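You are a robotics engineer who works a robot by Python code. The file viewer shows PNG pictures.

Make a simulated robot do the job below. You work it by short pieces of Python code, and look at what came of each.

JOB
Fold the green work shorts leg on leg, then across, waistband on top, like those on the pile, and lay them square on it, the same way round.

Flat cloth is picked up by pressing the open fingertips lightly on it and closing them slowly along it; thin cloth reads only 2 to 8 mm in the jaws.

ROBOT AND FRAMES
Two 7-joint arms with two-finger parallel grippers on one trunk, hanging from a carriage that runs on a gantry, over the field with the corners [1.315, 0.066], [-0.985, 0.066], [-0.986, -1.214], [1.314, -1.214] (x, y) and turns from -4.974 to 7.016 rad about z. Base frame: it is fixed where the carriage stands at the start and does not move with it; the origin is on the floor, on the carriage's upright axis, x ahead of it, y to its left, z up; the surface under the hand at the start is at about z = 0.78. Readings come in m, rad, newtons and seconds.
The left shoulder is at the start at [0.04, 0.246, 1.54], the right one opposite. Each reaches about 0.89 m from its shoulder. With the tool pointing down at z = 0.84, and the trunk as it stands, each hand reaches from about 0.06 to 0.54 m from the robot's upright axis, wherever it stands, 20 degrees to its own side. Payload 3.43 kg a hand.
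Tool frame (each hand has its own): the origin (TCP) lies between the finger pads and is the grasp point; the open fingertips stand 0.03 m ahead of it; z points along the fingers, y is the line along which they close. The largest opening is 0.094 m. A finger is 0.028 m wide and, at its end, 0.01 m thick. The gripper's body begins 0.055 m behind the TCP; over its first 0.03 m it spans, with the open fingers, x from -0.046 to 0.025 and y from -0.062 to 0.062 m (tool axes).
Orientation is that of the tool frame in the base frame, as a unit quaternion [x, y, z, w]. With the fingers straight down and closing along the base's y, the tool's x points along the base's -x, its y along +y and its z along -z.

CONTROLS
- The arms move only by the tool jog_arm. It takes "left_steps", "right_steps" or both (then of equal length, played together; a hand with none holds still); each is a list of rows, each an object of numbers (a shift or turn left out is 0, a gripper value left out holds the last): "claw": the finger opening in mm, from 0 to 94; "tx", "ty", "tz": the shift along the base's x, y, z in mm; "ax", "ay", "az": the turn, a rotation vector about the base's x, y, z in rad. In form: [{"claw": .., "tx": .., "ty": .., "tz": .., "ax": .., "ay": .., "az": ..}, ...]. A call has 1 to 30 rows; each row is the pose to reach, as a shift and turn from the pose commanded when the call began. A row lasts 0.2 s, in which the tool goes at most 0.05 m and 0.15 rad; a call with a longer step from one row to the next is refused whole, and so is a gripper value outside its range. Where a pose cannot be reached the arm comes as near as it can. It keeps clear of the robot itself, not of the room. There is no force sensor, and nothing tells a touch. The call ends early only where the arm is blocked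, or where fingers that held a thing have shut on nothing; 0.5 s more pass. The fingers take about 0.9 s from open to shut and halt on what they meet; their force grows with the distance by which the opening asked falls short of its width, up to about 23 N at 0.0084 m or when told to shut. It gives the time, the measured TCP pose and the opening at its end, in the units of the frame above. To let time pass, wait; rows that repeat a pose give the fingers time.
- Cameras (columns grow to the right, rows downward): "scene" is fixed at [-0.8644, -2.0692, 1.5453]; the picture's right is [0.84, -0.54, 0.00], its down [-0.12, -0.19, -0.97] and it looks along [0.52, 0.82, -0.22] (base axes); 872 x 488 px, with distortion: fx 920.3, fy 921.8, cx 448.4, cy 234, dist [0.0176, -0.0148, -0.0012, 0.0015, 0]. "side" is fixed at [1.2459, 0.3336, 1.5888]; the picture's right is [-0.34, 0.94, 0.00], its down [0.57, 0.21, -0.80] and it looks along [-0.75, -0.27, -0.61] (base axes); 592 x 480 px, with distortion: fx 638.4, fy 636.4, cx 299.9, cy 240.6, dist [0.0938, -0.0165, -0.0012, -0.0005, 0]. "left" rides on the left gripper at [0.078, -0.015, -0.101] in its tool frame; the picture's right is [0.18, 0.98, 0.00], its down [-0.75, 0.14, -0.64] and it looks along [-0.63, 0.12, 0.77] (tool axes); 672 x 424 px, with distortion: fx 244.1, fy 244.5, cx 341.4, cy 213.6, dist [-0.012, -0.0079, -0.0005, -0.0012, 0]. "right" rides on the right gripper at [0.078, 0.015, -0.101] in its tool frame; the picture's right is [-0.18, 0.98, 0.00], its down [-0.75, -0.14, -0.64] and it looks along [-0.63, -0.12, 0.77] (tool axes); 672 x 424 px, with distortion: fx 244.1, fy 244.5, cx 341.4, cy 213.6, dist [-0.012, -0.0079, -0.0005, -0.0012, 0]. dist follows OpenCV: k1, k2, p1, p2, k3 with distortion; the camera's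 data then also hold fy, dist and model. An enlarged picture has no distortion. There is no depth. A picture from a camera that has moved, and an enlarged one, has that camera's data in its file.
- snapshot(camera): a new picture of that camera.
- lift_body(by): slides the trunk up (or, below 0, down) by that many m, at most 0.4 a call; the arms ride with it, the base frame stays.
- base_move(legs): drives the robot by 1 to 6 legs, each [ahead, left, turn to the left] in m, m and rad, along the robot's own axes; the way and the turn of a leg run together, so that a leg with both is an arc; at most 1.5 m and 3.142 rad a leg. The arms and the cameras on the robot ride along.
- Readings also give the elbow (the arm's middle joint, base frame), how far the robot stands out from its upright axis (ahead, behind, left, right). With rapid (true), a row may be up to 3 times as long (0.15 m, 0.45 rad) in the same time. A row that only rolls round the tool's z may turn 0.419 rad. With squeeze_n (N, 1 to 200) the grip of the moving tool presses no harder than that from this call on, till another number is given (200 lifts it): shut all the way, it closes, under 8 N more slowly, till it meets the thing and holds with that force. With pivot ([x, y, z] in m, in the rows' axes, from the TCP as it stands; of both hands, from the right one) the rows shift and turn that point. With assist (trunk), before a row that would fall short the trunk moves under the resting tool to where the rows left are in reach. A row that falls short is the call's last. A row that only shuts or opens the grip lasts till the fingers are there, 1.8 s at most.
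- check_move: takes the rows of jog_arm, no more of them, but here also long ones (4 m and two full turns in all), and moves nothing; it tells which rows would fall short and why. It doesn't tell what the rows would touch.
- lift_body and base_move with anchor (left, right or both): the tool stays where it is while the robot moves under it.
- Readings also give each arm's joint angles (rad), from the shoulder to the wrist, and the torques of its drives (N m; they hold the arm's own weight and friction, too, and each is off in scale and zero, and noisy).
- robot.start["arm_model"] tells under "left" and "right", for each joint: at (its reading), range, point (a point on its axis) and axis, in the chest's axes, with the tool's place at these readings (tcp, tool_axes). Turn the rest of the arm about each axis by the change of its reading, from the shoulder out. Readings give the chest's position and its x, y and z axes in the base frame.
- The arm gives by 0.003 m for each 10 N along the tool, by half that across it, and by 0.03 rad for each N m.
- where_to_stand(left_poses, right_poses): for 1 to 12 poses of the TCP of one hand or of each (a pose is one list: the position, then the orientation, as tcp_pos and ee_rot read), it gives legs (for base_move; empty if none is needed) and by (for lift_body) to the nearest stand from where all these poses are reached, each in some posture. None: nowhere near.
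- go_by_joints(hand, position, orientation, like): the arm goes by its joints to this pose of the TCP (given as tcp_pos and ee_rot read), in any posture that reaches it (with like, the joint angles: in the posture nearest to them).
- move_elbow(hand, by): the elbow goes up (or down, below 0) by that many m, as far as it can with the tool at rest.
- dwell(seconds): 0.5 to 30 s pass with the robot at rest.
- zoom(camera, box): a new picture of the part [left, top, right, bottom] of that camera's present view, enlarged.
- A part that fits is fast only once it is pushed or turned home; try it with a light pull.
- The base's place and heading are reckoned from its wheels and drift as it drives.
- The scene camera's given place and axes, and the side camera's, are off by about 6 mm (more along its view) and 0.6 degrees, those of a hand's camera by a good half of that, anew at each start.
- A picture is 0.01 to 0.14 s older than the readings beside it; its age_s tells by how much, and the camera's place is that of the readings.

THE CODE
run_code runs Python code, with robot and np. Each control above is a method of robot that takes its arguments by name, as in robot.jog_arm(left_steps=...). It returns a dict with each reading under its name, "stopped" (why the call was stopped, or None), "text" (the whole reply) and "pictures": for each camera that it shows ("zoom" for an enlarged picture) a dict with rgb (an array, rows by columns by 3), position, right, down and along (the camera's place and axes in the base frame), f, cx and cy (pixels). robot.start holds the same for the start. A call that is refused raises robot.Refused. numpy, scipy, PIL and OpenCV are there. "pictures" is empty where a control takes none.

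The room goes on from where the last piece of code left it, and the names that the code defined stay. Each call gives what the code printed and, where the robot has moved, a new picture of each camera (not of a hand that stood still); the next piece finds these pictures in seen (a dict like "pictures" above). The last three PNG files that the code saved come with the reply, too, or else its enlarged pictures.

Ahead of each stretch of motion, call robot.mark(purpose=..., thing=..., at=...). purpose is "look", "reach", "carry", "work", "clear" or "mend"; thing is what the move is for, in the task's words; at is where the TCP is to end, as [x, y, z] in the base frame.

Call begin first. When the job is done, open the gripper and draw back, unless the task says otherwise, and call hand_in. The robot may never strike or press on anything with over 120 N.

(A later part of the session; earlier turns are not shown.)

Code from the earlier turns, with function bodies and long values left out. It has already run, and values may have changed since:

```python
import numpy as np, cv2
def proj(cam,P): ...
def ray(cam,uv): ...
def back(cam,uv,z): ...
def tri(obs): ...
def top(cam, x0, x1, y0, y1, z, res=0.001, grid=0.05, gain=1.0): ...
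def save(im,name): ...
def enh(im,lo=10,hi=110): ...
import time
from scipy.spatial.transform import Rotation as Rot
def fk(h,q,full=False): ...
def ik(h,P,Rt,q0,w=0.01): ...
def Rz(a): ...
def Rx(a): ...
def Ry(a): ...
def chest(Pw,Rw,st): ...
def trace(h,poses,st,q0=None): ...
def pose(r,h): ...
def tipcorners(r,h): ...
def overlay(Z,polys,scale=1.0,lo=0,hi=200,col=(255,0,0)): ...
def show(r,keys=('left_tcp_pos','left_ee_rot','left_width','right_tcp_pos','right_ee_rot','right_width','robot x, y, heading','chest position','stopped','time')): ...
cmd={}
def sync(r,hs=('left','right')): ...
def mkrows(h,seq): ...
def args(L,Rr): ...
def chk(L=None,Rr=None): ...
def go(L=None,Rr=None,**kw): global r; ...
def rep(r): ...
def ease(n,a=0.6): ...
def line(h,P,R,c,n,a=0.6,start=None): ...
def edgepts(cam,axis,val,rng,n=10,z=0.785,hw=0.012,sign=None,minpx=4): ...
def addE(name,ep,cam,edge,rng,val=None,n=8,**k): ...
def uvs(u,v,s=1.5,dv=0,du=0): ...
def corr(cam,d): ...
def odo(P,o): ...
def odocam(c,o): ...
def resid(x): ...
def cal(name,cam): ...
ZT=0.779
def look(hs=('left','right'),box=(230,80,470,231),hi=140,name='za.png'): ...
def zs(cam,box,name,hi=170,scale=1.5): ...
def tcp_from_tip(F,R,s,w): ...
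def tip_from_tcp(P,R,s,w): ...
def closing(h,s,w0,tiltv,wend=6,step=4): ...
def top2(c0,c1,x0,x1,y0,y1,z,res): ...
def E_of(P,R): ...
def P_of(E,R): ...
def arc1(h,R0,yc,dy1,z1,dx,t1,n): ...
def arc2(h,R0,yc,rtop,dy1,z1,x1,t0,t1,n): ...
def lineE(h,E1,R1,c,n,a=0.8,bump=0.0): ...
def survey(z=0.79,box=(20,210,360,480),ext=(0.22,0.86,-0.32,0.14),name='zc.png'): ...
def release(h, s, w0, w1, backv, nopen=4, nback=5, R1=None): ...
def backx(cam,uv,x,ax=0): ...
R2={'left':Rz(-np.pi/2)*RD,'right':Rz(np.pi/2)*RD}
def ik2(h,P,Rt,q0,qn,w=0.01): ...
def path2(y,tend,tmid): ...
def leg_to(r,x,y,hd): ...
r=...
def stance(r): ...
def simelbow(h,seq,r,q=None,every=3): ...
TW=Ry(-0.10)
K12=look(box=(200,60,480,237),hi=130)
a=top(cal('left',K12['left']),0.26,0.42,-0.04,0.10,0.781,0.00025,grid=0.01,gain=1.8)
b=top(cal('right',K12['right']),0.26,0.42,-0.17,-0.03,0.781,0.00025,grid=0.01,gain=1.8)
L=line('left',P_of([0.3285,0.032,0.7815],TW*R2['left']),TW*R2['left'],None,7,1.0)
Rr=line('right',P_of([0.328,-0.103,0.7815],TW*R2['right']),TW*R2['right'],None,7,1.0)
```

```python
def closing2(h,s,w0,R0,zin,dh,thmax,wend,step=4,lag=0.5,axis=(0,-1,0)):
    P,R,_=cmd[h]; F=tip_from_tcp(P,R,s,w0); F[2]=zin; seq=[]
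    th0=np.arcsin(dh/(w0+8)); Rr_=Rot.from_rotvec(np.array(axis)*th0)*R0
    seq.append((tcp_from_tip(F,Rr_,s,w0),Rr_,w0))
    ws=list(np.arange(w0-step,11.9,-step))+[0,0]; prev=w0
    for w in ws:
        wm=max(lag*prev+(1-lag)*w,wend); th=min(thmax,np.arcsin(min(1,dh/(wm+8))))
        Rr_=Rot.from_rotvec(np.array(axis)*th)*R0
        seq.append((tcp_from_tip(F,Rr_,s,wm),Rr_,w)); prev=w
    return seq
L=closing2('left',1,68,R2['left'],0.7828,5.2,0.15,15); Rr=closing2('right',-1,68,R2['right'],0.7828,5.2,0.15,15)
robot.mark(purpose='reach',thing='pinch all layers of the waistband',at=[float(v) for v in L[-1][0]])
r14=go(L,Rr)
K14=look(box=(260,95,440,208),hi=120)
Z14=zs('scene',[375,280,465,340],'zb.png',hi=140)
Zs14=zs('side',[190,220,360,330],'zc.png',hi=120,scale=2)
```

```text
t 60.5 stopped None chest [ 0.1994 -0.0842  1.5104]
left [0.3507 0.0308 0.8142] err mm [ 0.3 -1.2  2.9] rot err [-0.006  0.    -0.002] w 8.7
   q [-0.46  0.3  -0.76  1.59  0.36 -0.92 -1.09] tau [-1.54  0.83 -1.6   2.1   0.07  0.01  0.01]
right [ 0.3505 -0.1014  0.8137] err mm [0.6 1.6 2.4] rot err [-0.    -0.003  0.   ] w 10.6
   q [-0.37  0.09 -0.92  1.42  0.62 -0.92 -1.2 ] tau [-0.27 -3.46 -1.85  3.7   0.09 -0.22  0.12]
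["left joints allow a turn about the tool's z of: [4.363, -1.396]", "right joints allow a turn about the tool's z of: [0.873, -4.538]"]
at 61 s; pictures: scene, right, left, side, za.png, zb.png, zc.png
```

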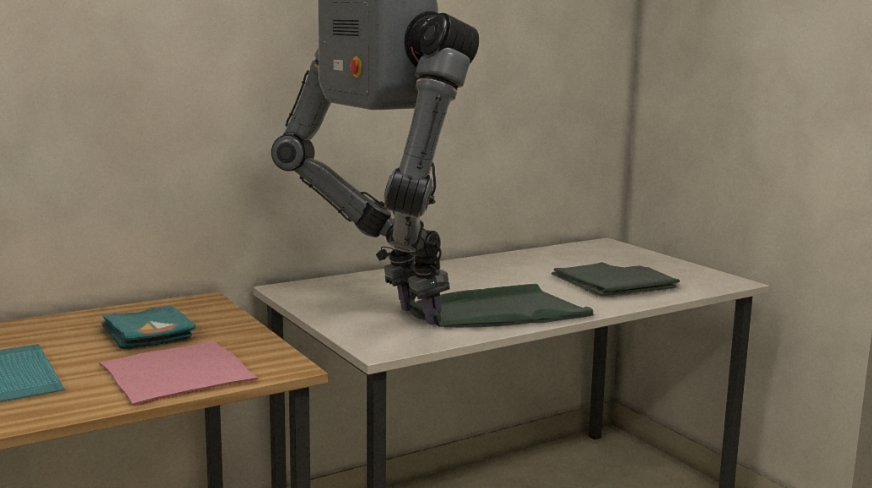

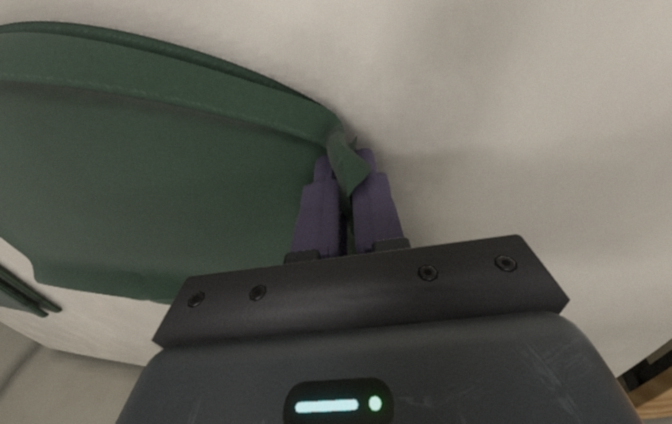

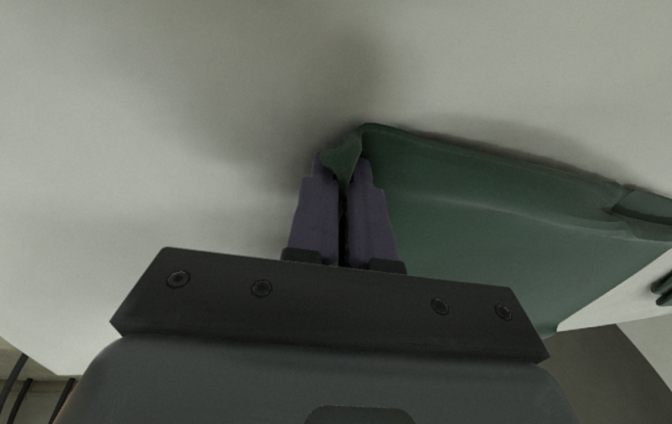

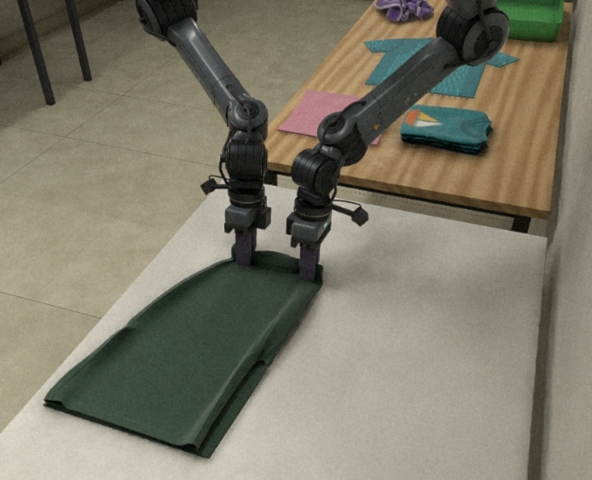

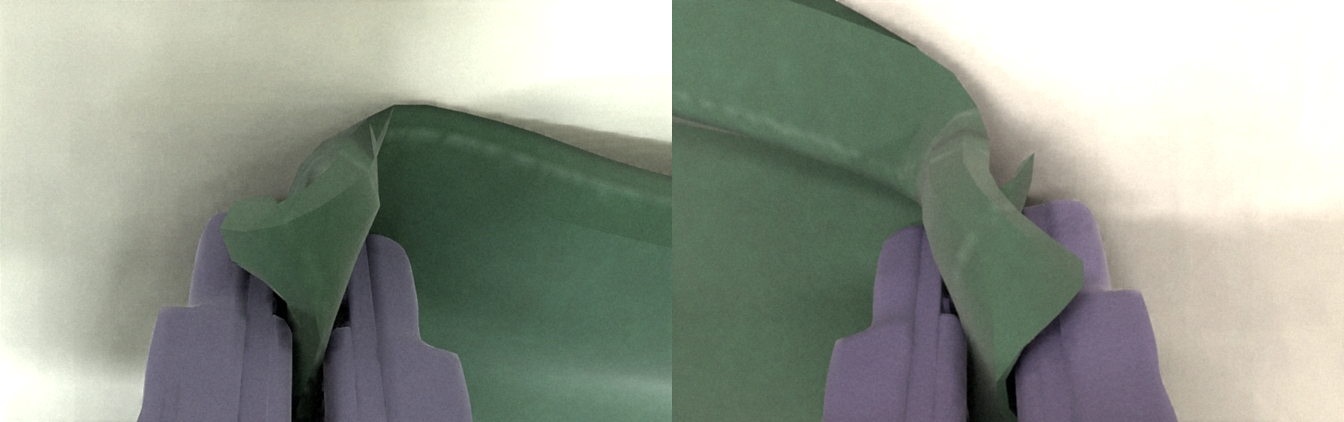

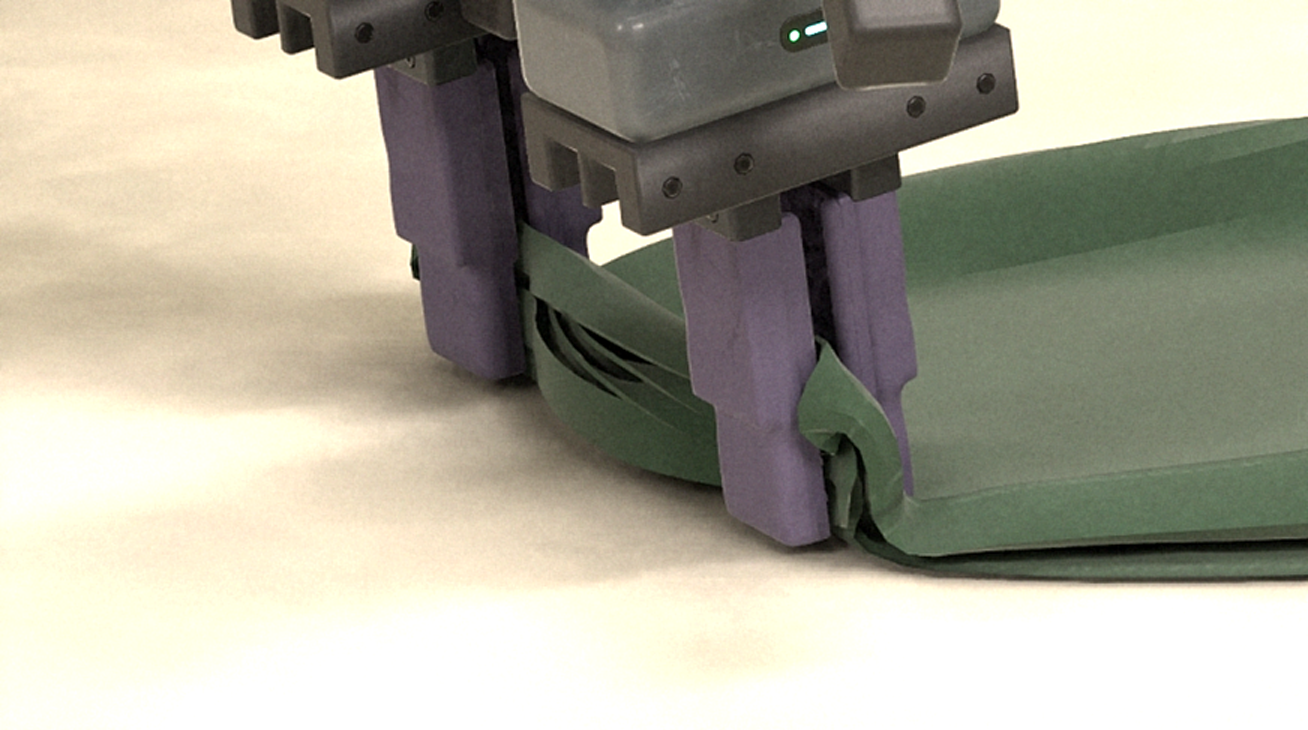

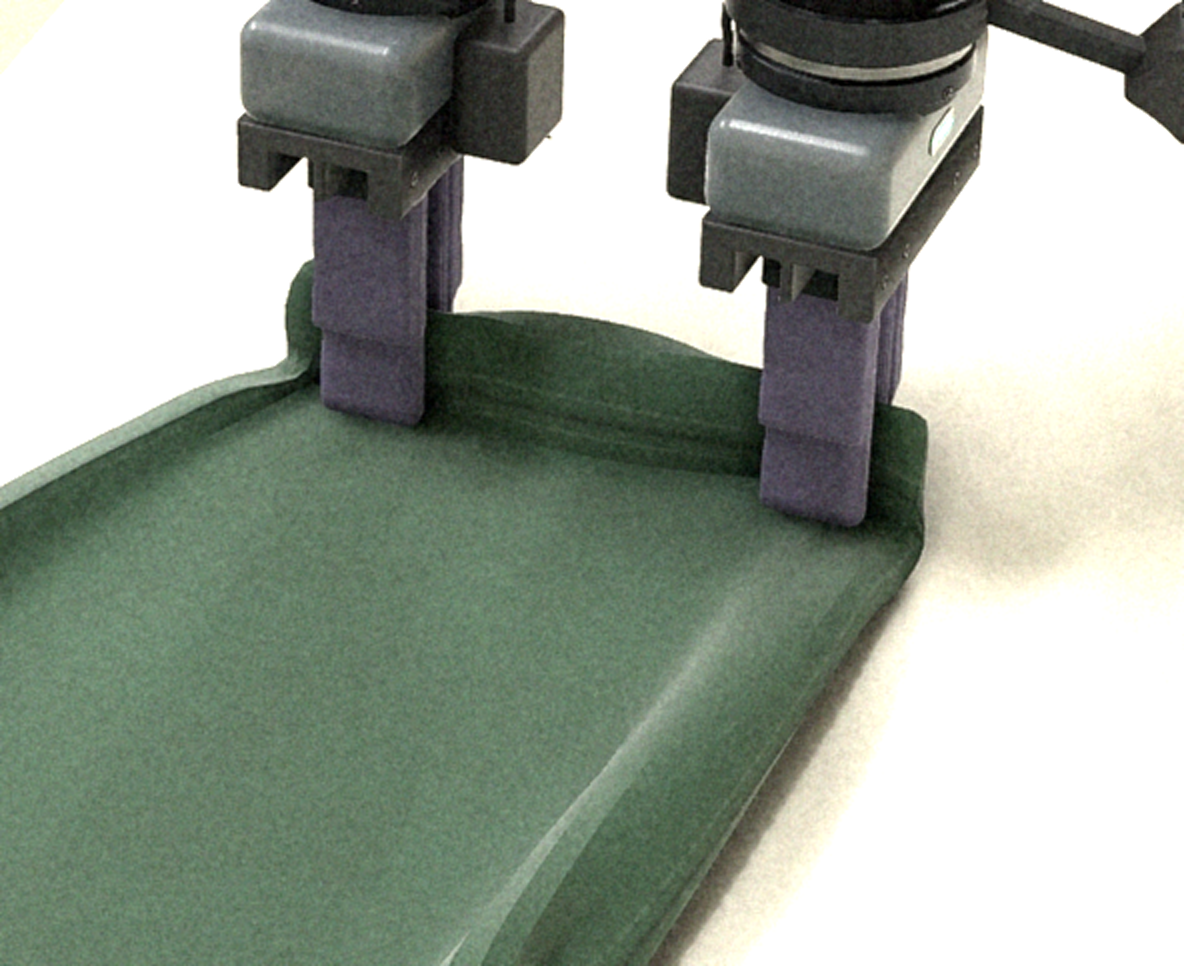

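```python
Zs14=survey(z=0.784)
XF=0.566
def arcx(h,R0,p1,r1,t1,y1,n,a=0.7,rmid=None):
    P,R,_=cmd[h]; E0=E_of(P,R); t0=(R*R0.inv()).as_rotvec()[1]
    d0=XF-E0[0]; z0=E0[2]-ZT-0.004; p0=np.arctan2(z0,d0); ra=np.hypot(z0,d0); seq=[]
    for s in ease(n,a):
        p=p0+(p1-p0)*s; rr=ra+(r1-ra)*s if rmid is None else ra+(r1-ra)*s+(rmid-(ra+r1)/2)*np.sin(np.pi*s)
        Rn=Ry(t0+(t1-t0)*s)*R0
        seq.append((P_of([XF-rr*np.cos(p),E0[1]+(y1-E0[1])*s,ZT+0.004+rr*np.sin(p)],Rn),Rn,0))
    return seq
L=arcx('left',R2['left'],0.62,0.195,-0.15,0.031,7); Rr=arcx('right',R2['right'],0.62,0.195,-0.15,-0.102,7)
t=chk(L,Rr); simelbow('left',L,r14,every=7)
if 'every row' in t:
    robot.mark(purpose='work',thing='fold the green work shorts across, waistband on top',at=[0.79,0.03,0.83])
    r15=go(L,Rr)
    K15=look(box=(170,40,520,261),hi=130)
    Z15=zs('scene',[380,240,560,341],'zb.png',hi=140)
```

```text
every row is in reach
left 6 [-0.39  0.41 -0.83  1.95  0.53 -1.26 -1.19] elbow [0.134 0.274 1.206] 0.0
t 62.4 stopped None chest [ 0.1993 -0.0841  1.5104]
left [0.4023 0.0309 0.9267] err mm [-0.5 -0.1  0.7] rot err [-0.004  0.004 -0.002] w 8.1
   q [-0.4   0.4  -0.82  1.96  0.53 -1.26 -1.21] tau [ 0.95  0.07 -1.89  4.68 -0.19  0.3   0.01]
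right [ 0.4029 -0.1015  0.9264] err mm [0.1 0.5 0.4] rot err [-0.003 -0.    -0.   ] w 10.4
   q [-0.18  0.21 -1.16  1.75  1.04 -1.31 -1.43] tau [ 3.5  -4.45 -1.07  7.71  0.1   0.    0.11]
["left joints allow a turn about the tool's z of: [4.712, -1.571]", "right joints allow a turn about the tool's z of: [1.396, -5.061]"]
at 62 s; pictures: scene, right, left, side, zc.png, za.png, zb.png
```

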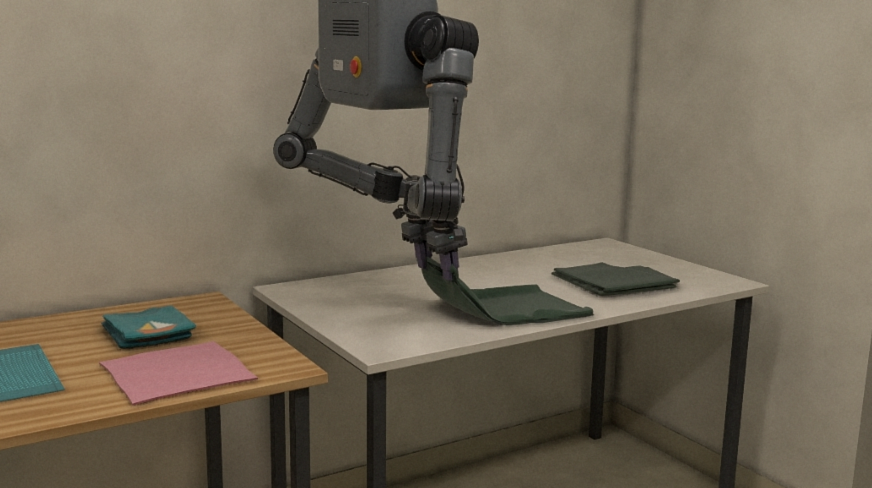

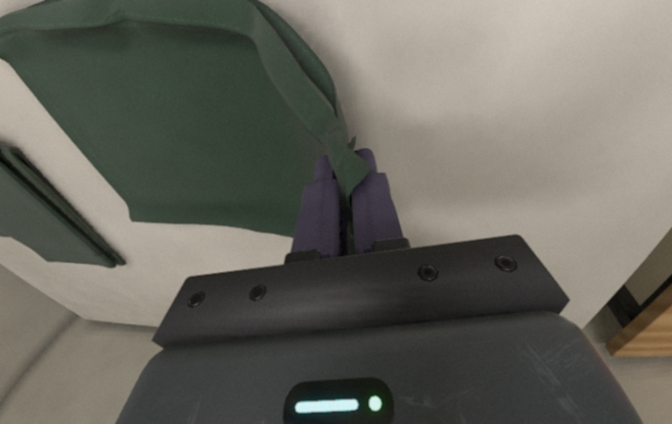

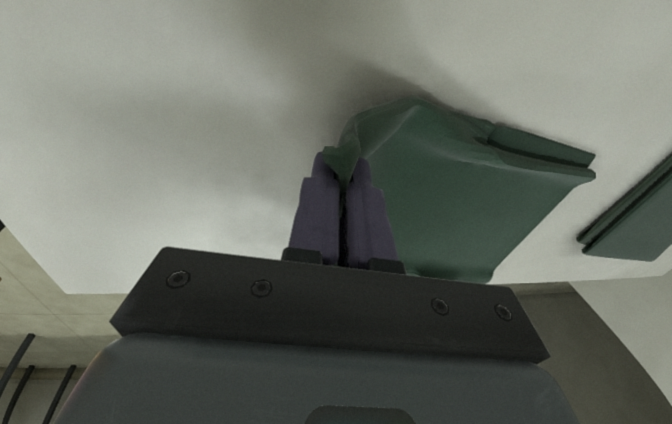

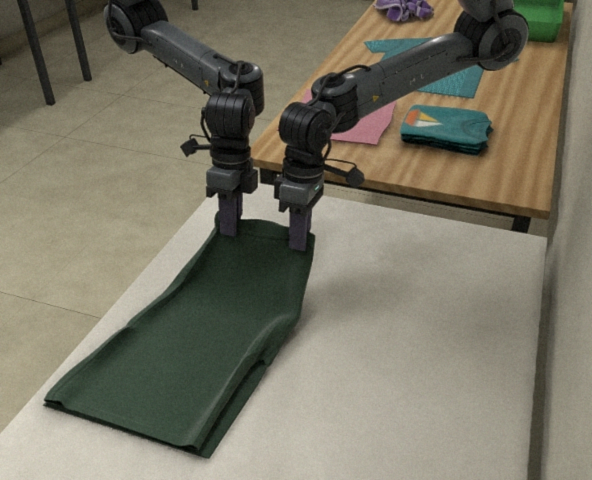

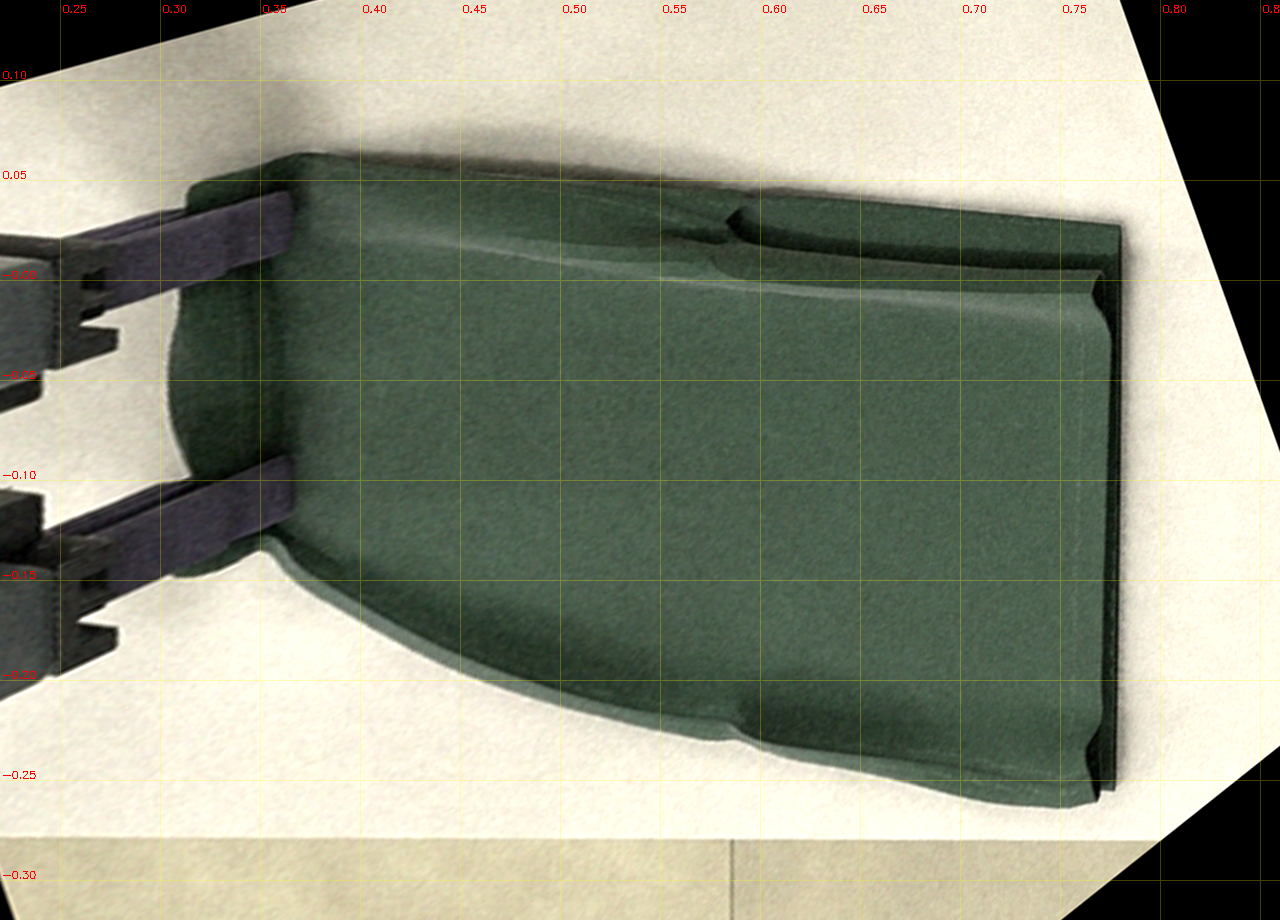

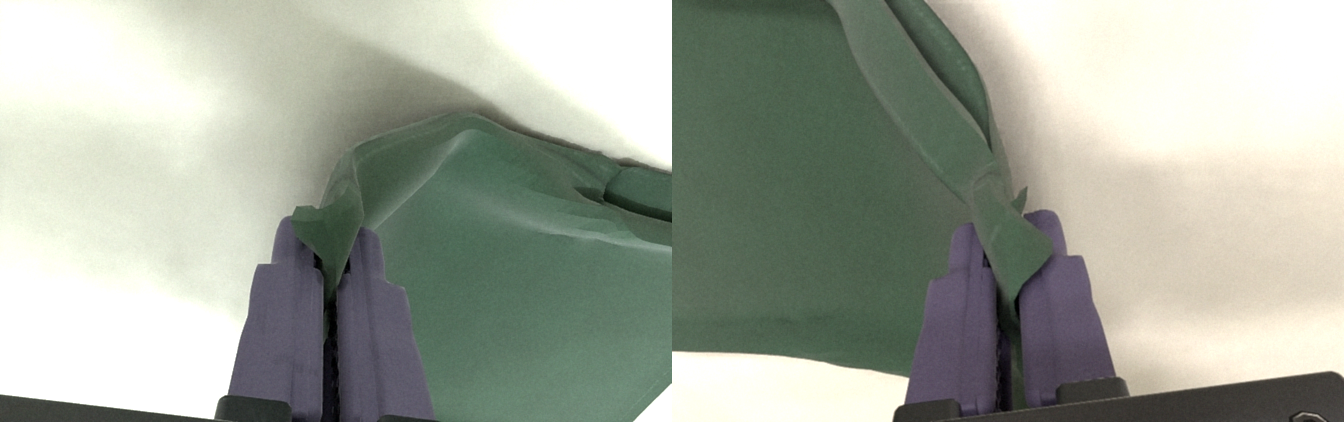

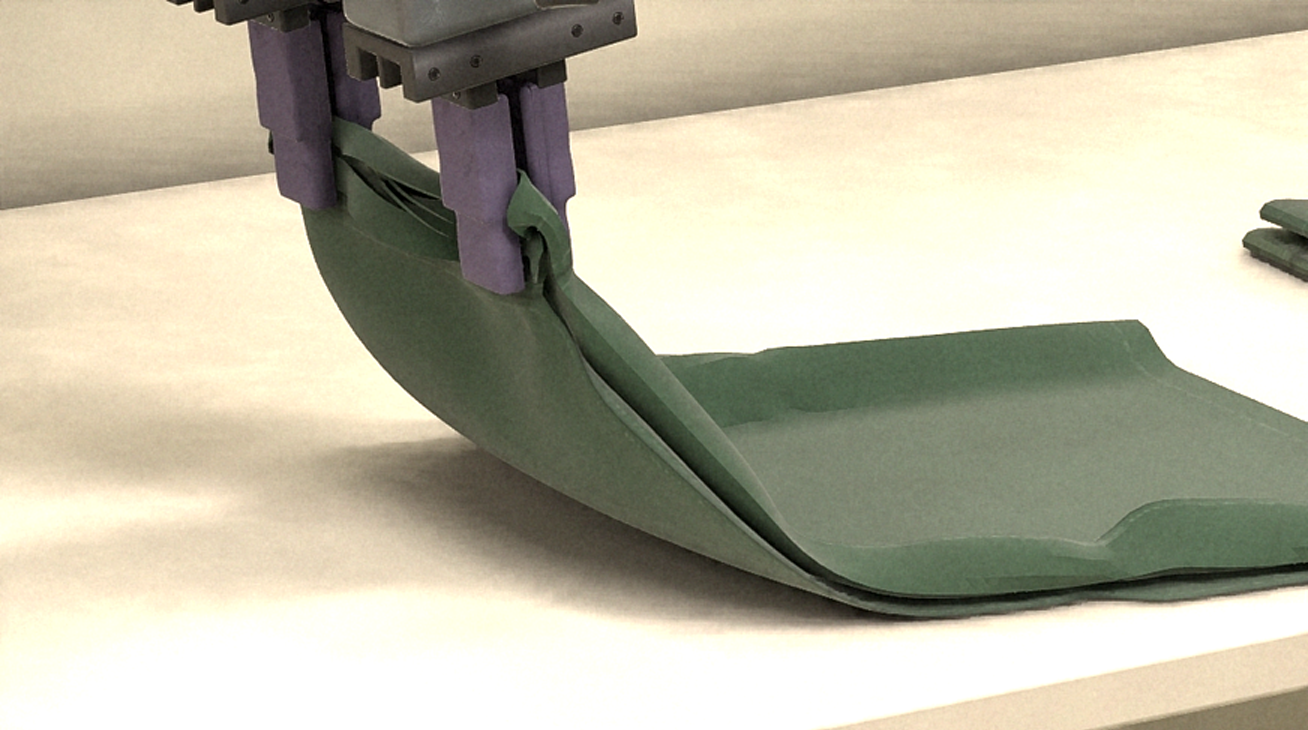

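```python
import copy
def simpath(h,seq,st,q,label='',every=100):
    worst=0; ymax=-9
    for i,(P,R,_) in enumerate(seq):
        s_=st[i] if isinstance(st,list) else st
        p,r_=chest(P,R,s_); q,e,er=ik(h,p,r_,q,0.01); worst=max(worst,e+0.1*er)
        el=Rz(s_[2]).apply(fk(h,q,True)[2][3])+[s_[0],s_[1],s_[3]]; ymax=max(ymax,el[1])
    print(label,h,np.round(q,2),'worst',round(worst,4),'elbow ymax',round(ymax,3))
    return q
st0=stance(r15); keep=copy.deepcopy(cmd)
for p1,t1,dx,dy in ((2.1,0.05,0.32,0.0),(2.1,0.05,0.35,0.02),(2.3,0.15,0.35,0.02)):
  for h,y in (('left',0.03),('right',-0.104)):
    cmd.update(copy.deepcopy(keep))
    A=arcx(h,R2[h],p1,0.197,t1,y,12); q=simpath(h,A,st0,np.array(r15[h+'_joint angles']),'arc')
    cmd[h]=list(A[-1]); sts=[(st0[0]+dx*s,st0[1]+dy*s,st0[2],st0[3]) for s in np.linspace(0,1,10)]
    q=simpath(h,[A[-1]]*10,sts,q,'  anchor')
    B=arcx(h,R2[h],3.02,0.207,0.8,y-0.003,10); q=simpath(h,B,sts[-1],q,'  down')
  print()
cmd.update(keep)
```

```text
arc left [ 0.2  -0.06 -0.37  1.41  0.35 -1.67 -1.56] worst 0.0001 elbow ymax 0.272
  anchor left [-0.42  0.48 -0.89  2.16  0.52 -1.56 -1.12] worst 0.0002 elbow ymax 0.297
  down left [ 0.23 -0.19 -0.18  0.69  0.29 -1.74 -1.61] worst 0.0003 elbow ymax 0.277
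arc right [ 0.31 -0.19 -0.56  1.21  0.8  -1.63 -1.77] worst 0.0002 elbow ymax -0.248
  anchor right [ 0.02  0.35 -1.45  1.97  1.07 -1.7  -1.18] worst 0.0002 elbow ymax -0.248
  down right [ 0.4  -0.34 -0.12  0.35  0.37 -1.57 -1.57] worst 0.0014 elbow ymax -0.21

arc left [ 0.2  -0.06 -0.37  1.41  0.35 -1.67 -1.56] worst 0.0001 elbow ymax 0.272
  anchor left [-0.33  0.55 -1.09  2.16  0.53 -1.55 -0.95] worst 0.0003 elbow ymax 0.335
  down left [ 0.13 -0.2  -0.23  0.81  0.32 -1.76 -1.59] worst 0.0002 elbow ymax 0.315
arc right [ 0.31 -0.19 -0.56  1.21  0.8  -1.63 -1.77] worst 0.0002 elbow ymax -0.248
  anchor right [ 0.    0.43 -1.52  2.04  1.07 -1.66 -1.11] worst 0.0003 elbow ymax -0.248
  down right [ 0.22 -0.31 -0.24  0.61  0.6  -1.67 -1.77] worst 0.0004 elbow ymax -0.199

arc left [ 0.37 -0.13 -0.27  1.1   0.31 -1.64 -1.59] worst 0.0001 elbow ymax 0.271
  anchor left [-0.42  0.33 -0.81  2.03  0.5  -1.62 -1.23] worst 0.0002 elbow ymax 0.269
  down left [ 0.13 -0.2  -0.23  0.81  0.3  -1.76 -1.58] worst 0.0002 elbow ymax 0.255
arc right [ 0.47 -0.3  -0.36  0.87  0.65 -1.54 -1.75] worst 0.0002 elbow ymax -0.218
  anchor right [-0.17  0.29 -1.16  1.91  1.02 -1.68 -1.4 ] worst 0.0003 elbow ymax -0.218
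  down right [ 0.22 -0.3  -0.24  0.62  0.57 -1.68 -1.75] worst 0.0004 elbow ymax -0.201
at 62 s; pictures: none, as the robot has not moved
```

```python
L=arcx('left',R2['left'],2.25,0.196,0.12,0.028,13,rmid=0.192); Rr=arcx('right',R2['right'],2.25,0.196,0.12,-0.105,13,rmid=0.192)
t=chk(L,Rr)
if 'every row' in t:
    r16=go(L,Rr)
    Z16=zs('scene',[420,200,690,351],'zb.png',hi=140)
    a=top(cal('right',r16['pictures']['right']) if r16['pictures'] else cal('right',robot.snapshot(camera='right')['pictures']['right']),0.5,1.35,-0.35,0.25,0.80,0.0008,gain=1.6); save(a,'za.png')
```

```text
every row is in reach
t 66.7 stopped None chest [ 0.1992 -0.0842  1.5103]
left [0.6921 0.0278 0.965 ] err mm [-0.6 -0.2 -0.3] rot err [-0.    -0.004 -0.003] w 7.8
   q [ 0.31 -0.12 -0.29  1.2   0.25 -1.64 -1.52] tau [22.38 -6.43 -1.77  5.31 -0.25 -0.16  0.  ]
right [ 0.6922 -0.105   0.9648] err mm [-0.5  0.  -0.5] rot err [-0.005 -0.004  0.003] w 10.1
   q [ 0.38 -0.19 -0.35  1.07 -0.1  -1.6  -1.07] tau [17.55 -7.1  -0.67  7.72 -0.05 -0.08  0.17]
["left joints allow a turn about the tool's z of: [4.189, -1.745]", "right joints allow a turn about the tool's z of: [0.349, -4.363]"]
at 67 s; pictures: scene, right, left, side, zb.png, za.png
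```

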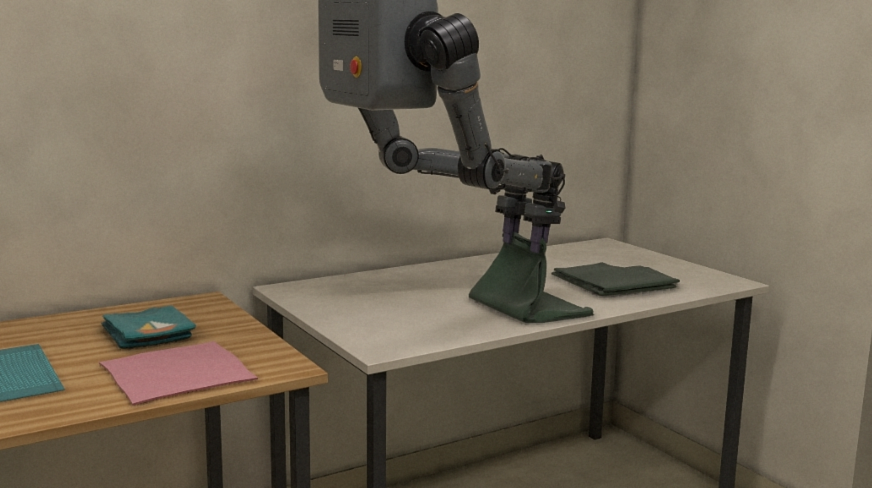

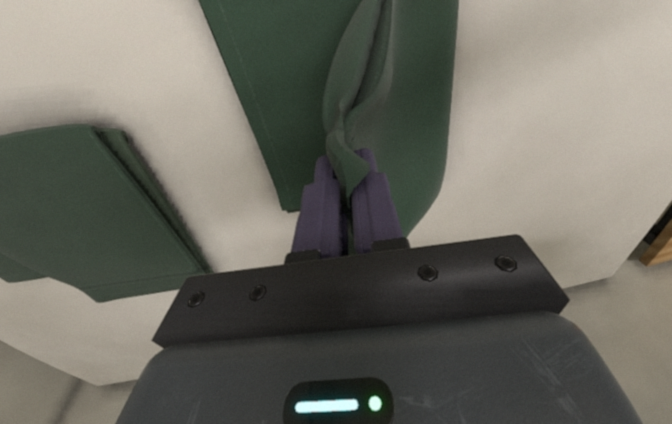

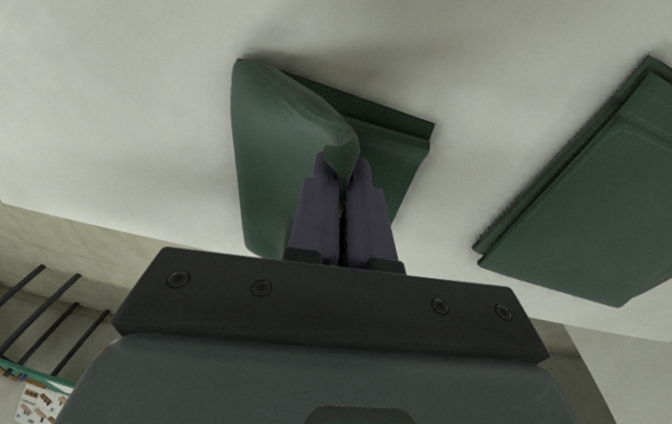

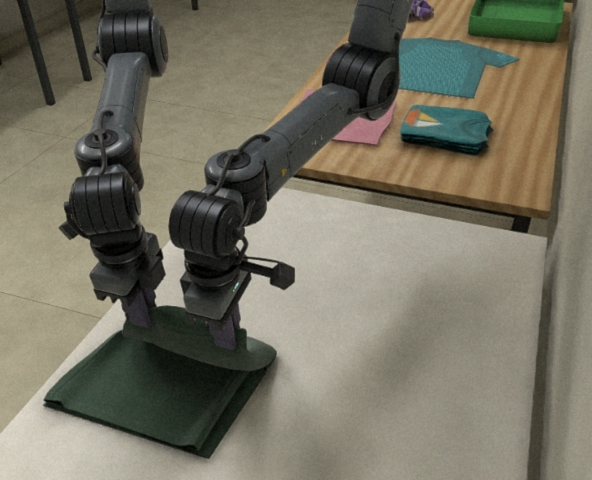

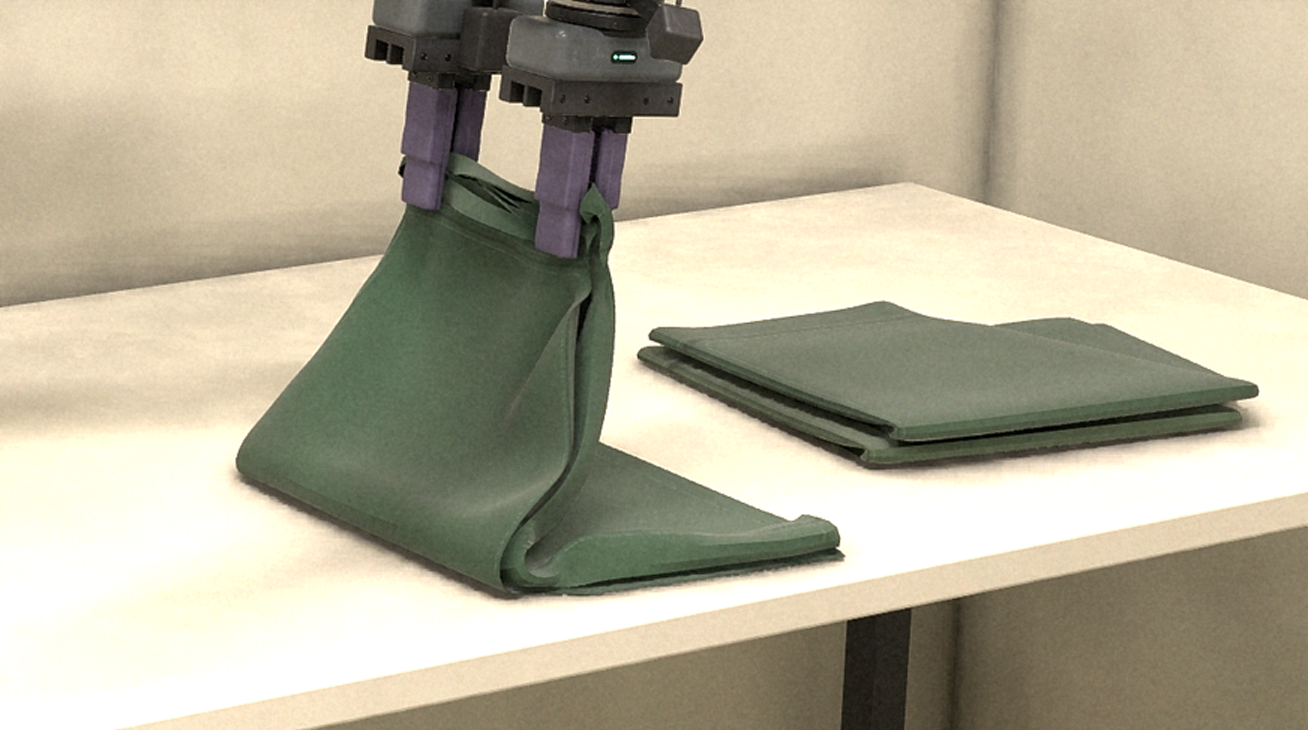

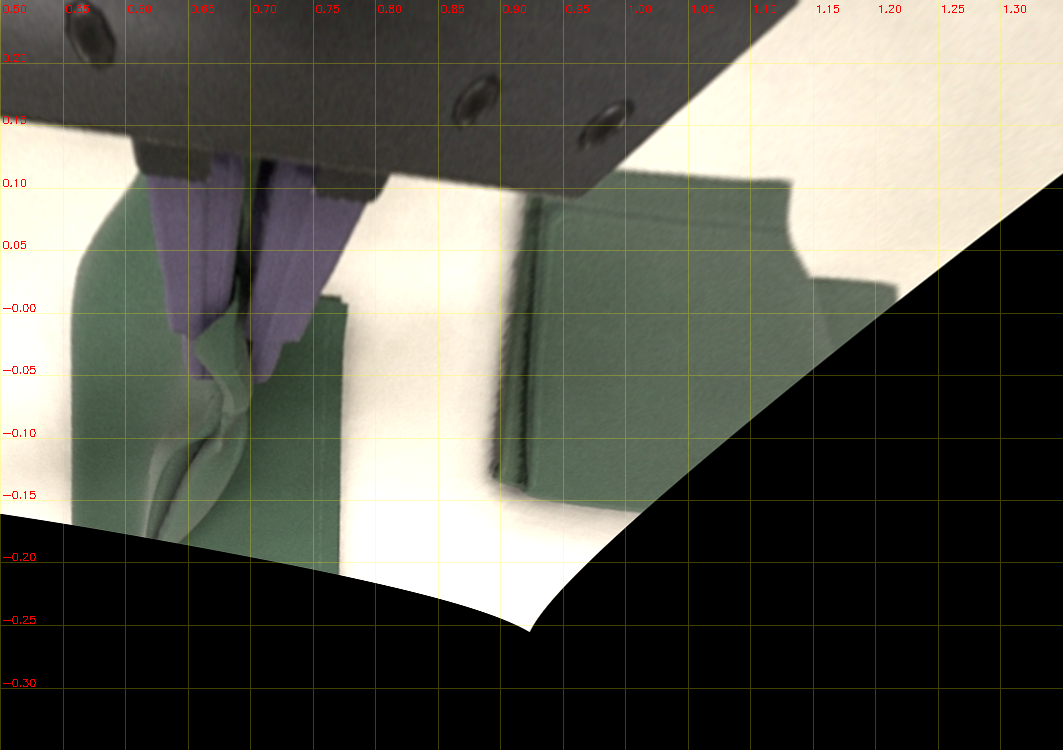

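```python
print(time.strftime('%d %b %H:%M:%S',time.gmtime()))
rn=robot.snapshot(camera='left'); SL16=rn['pictures']['left']; rep(rn)
SR16=robot.snapshot(camera='right')['pictures']['right']
PL16=robot.zoom(camera='left',box=[400,40,672,320])['pictures']['zoom']
PR16=robot.zoom(camera='right',box=[0,110,260,320])['pictures']['zoom']
a=top(cal('left',SL16),0.85,1.30,-0.22,0.18,0.803,0.0007,gain=1.8); b=top(cal('right',SR16),0.85,1.30,-0.22,0.18,0.803,0.0007,gain=1.8)
save(np.hstack([a,b]),'za.png')
save(cv2.resize(enh(PL16['rgb'],0,120),None,fx=2,fy=2,interpolation=cv2.INTER_CUBIC),'zb.png')
save(cv2.resize(enh(PR16['rgb'],0,120),None,fx=2,fy=2,interpolation=cv2.INTER_CUBIC),'zc.png')
```

```text
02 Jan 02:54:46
Traceback (most recent call last):
  File "code42", line 3, in <module>
    rn=robot.snapshot(camera='left'); SL16=rn['pictures']['left']; rep(rn)
                                                                   ~~~^^^^
  File "code10", line 33, in rep
    print('t',r['time'],'stopped',r['stopped'],'chest',np.round(r['chest position'],4))
              ~^^^^^^^^
KeyError: 'time'
at 67 s; pictures: none, as the robot has not moved
```

```python
rep(r16)
SR16=robot.snapshot(camera='right')['pictures']['right']
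PL16=robot.zoom(camera='left',box=[400,40,672,320])['pictures']['zoom']
PR16=robot.zoom(camera='right',box=[0,110,260,320])['pictures']['zoom']
a=top(cal('left',SL16),0.85,1.30,-0.22,0.18,0.803,0.0007,gain=1.8); b=top(cal('right',SR16),0.85,1.30,-0.22,0.18,0.803,0.0007,gain=1.8)
save(np.hstack([a,b]),'za.png')
save(cv2.resize(enh(PL16['rgb'],0,120),None,fx=2,fy=2,interpolation=cv2.INTER_CUBIC),'zb.png')
save(cv2.resize(enh(PR16['rgb'],0,120),None,fx=2,fy=2,interpolation=cv2.INTER_CUBIC),'zc.png')
```

```text
t 66.7 stopped None chest [ 0.1992 -0.0842  1.5103]
left [0.6921 0.0278 0.965 ] err mm [-0.6 -0.2 -0.3] rot err [-0.    -0.004 -0.003] w 7.8
   q [ 0.31 -0.12 -0.29  1.2   0.25 -1.64 -1.52] tau [22.38 -6.43 -1.77  5.31 -0.25 -0.16  0.  ]
right [ 0.6922 -0.105   0.9648] err mm [-0.5  0.  -0.5] rot err [-0.005 -0.004  0.003] w 10.1
   q [ 0.38 -0.19 -0.35  1.07 -0.1  -1.6  -1.07] tau [17.55 -7.1  -0.67  7.72 -0.05 -0.08  0.17]
["left joints allow a turn about the tool's z of: [4.189, -1.745]", "right joints allow a turn about the tool's z of: [0.349, -4.363]"]
at 67 s; pictures: za.png, zb.png, zc.png
```

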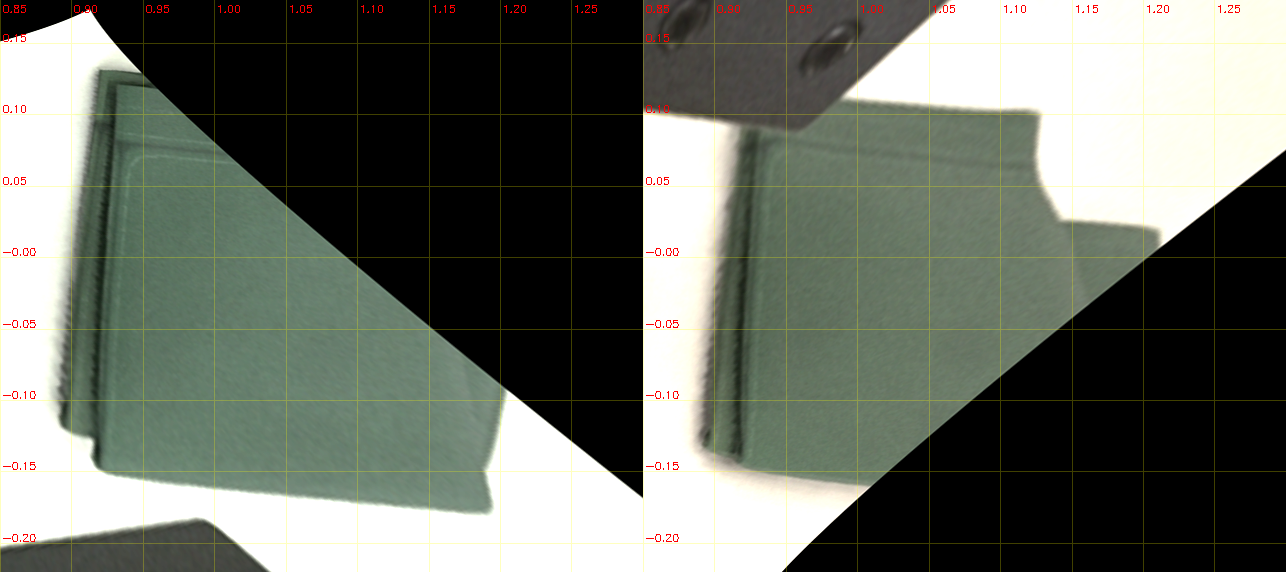

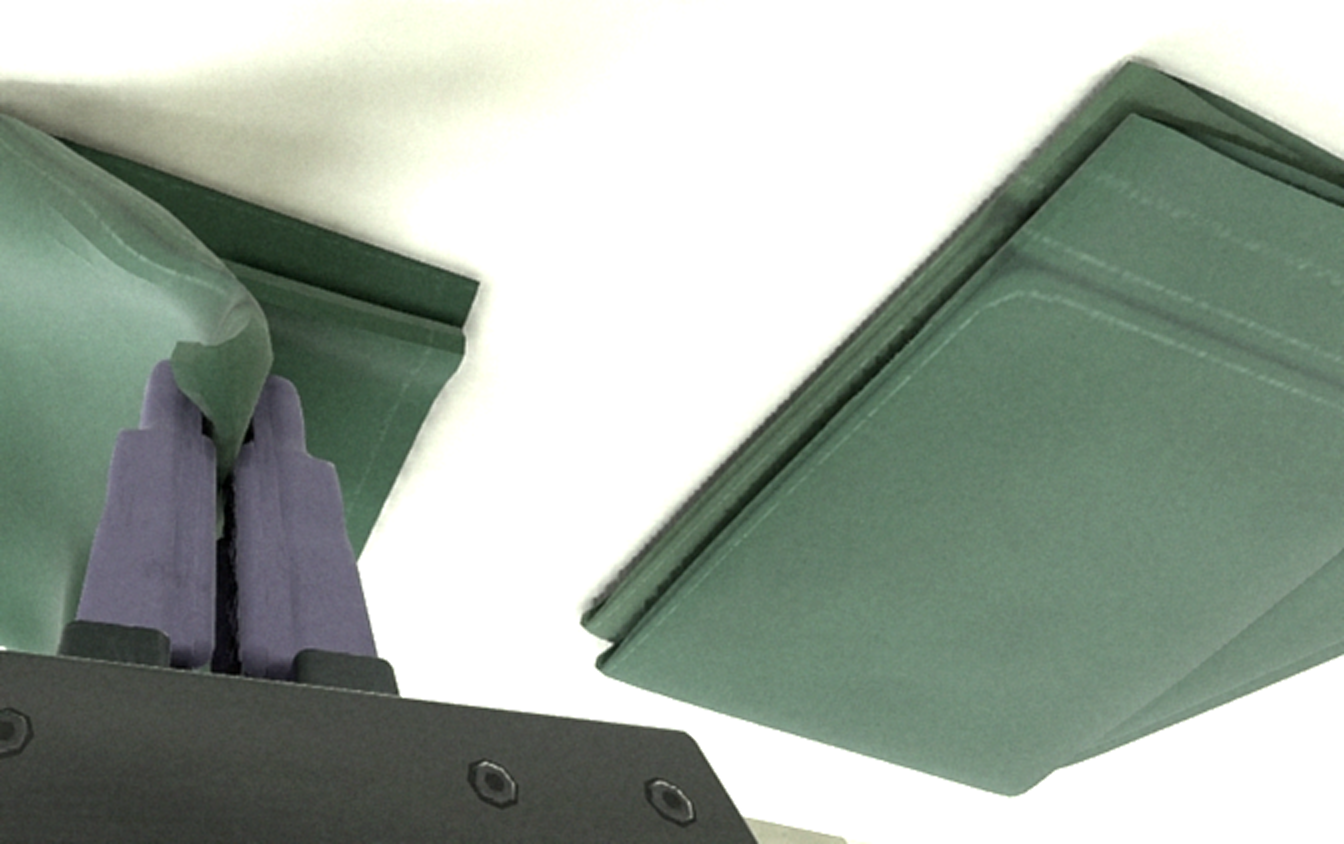

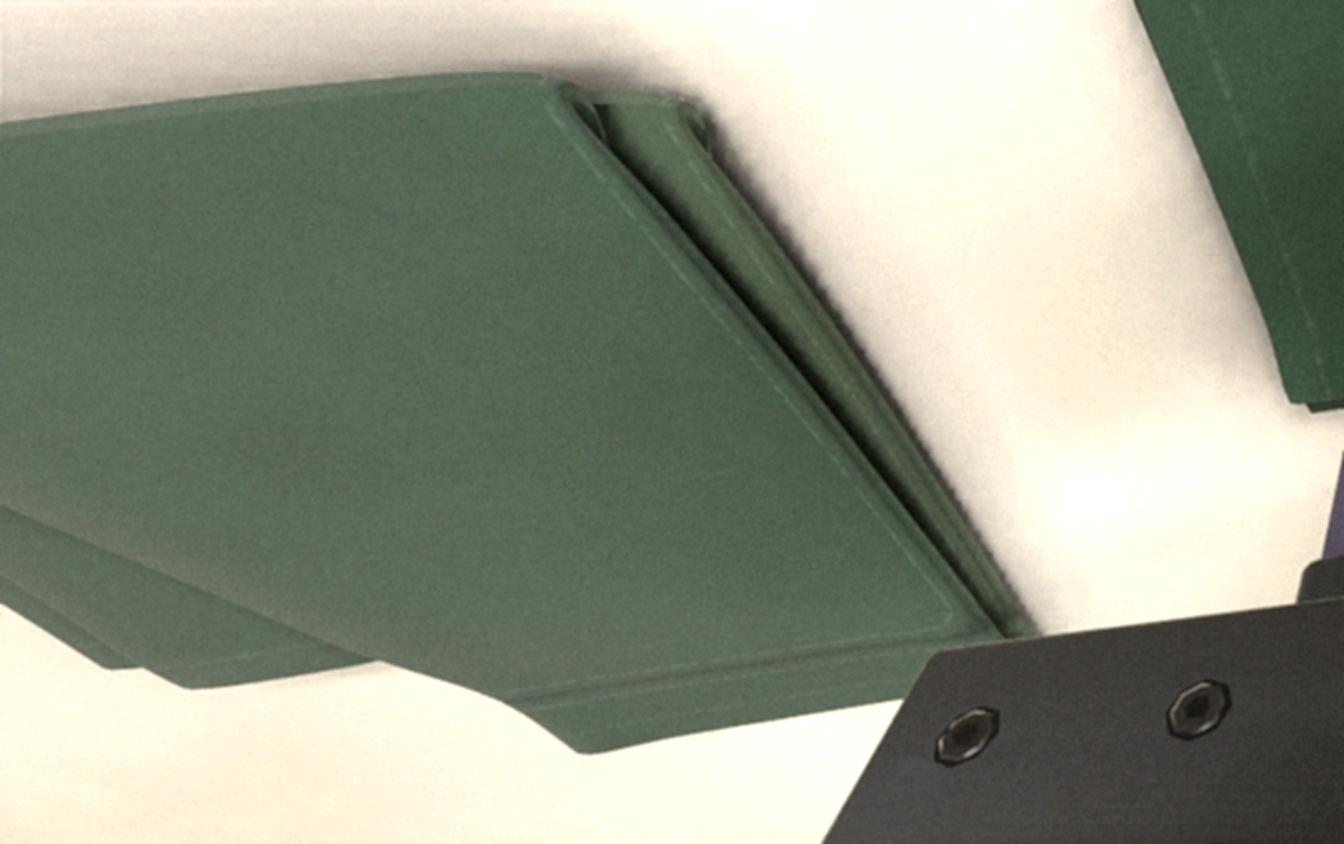

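```python
st0=stance(r16)
for h in ('left','right'):
    sts=[(st0[0]+0.37*s,st0[1]+0.02*s,st0[2],st0[3]) for s in np.linspace(0,1,10)]
    q=simpath(h,[tuple(cmd[h])]*10,sts,np.array(r16[h+'_joint angles']),'anchor')
r17=r=robot.base_move(legs=[[0.37,0.015,0]],anchor='both'); rep(r17); print(r['robot x, y, heading'],r['left_elbow'],r['stands out'])
```

```text
anchor left [-0.44  0.42 -0.89  2.09  0.44 -1.57 -1.06] worst 0.0002 elbow ymax 0.297
anchor right [-0.38  0.34 -0.89  2.03 -0.01 -1.6  -0.61] worst 0.0002 elbow ymax -0.252
t 75.6 stopped None chest [ 0.5838 -0.0648  1.5104]
left [0.7069 0.0285 0.9652] err mm [14.2  0.5 -0.1] rot err [-0.     0.002 -0.   ] w 7.8
   q [-0.42  0.42 -0.93  2.09  0.54 -1.58 -1.13] tau [-0.7  -0.71 -2.22  4.86 -0.38 -0.12 -0.01]
right [ 0.7073 -0.1041  0.9651] err mm [14.6  0.9 -0.2] rot err [0.    0.002 0.006] w 10.1
   q [-0.4   0.31 -0.84  2.02 -0.17 -1.61 -0.52] tau [ 1.57 -1.81 -1.52  7.99 -0.11 -0.06  0.19]
[0.5856, -0.0686, 0.013] [0.507, 0.297, 1.211] [0.27, 0.15, 0.44, 0.4]
at 76 s; pictures: scene, right, left, side
```

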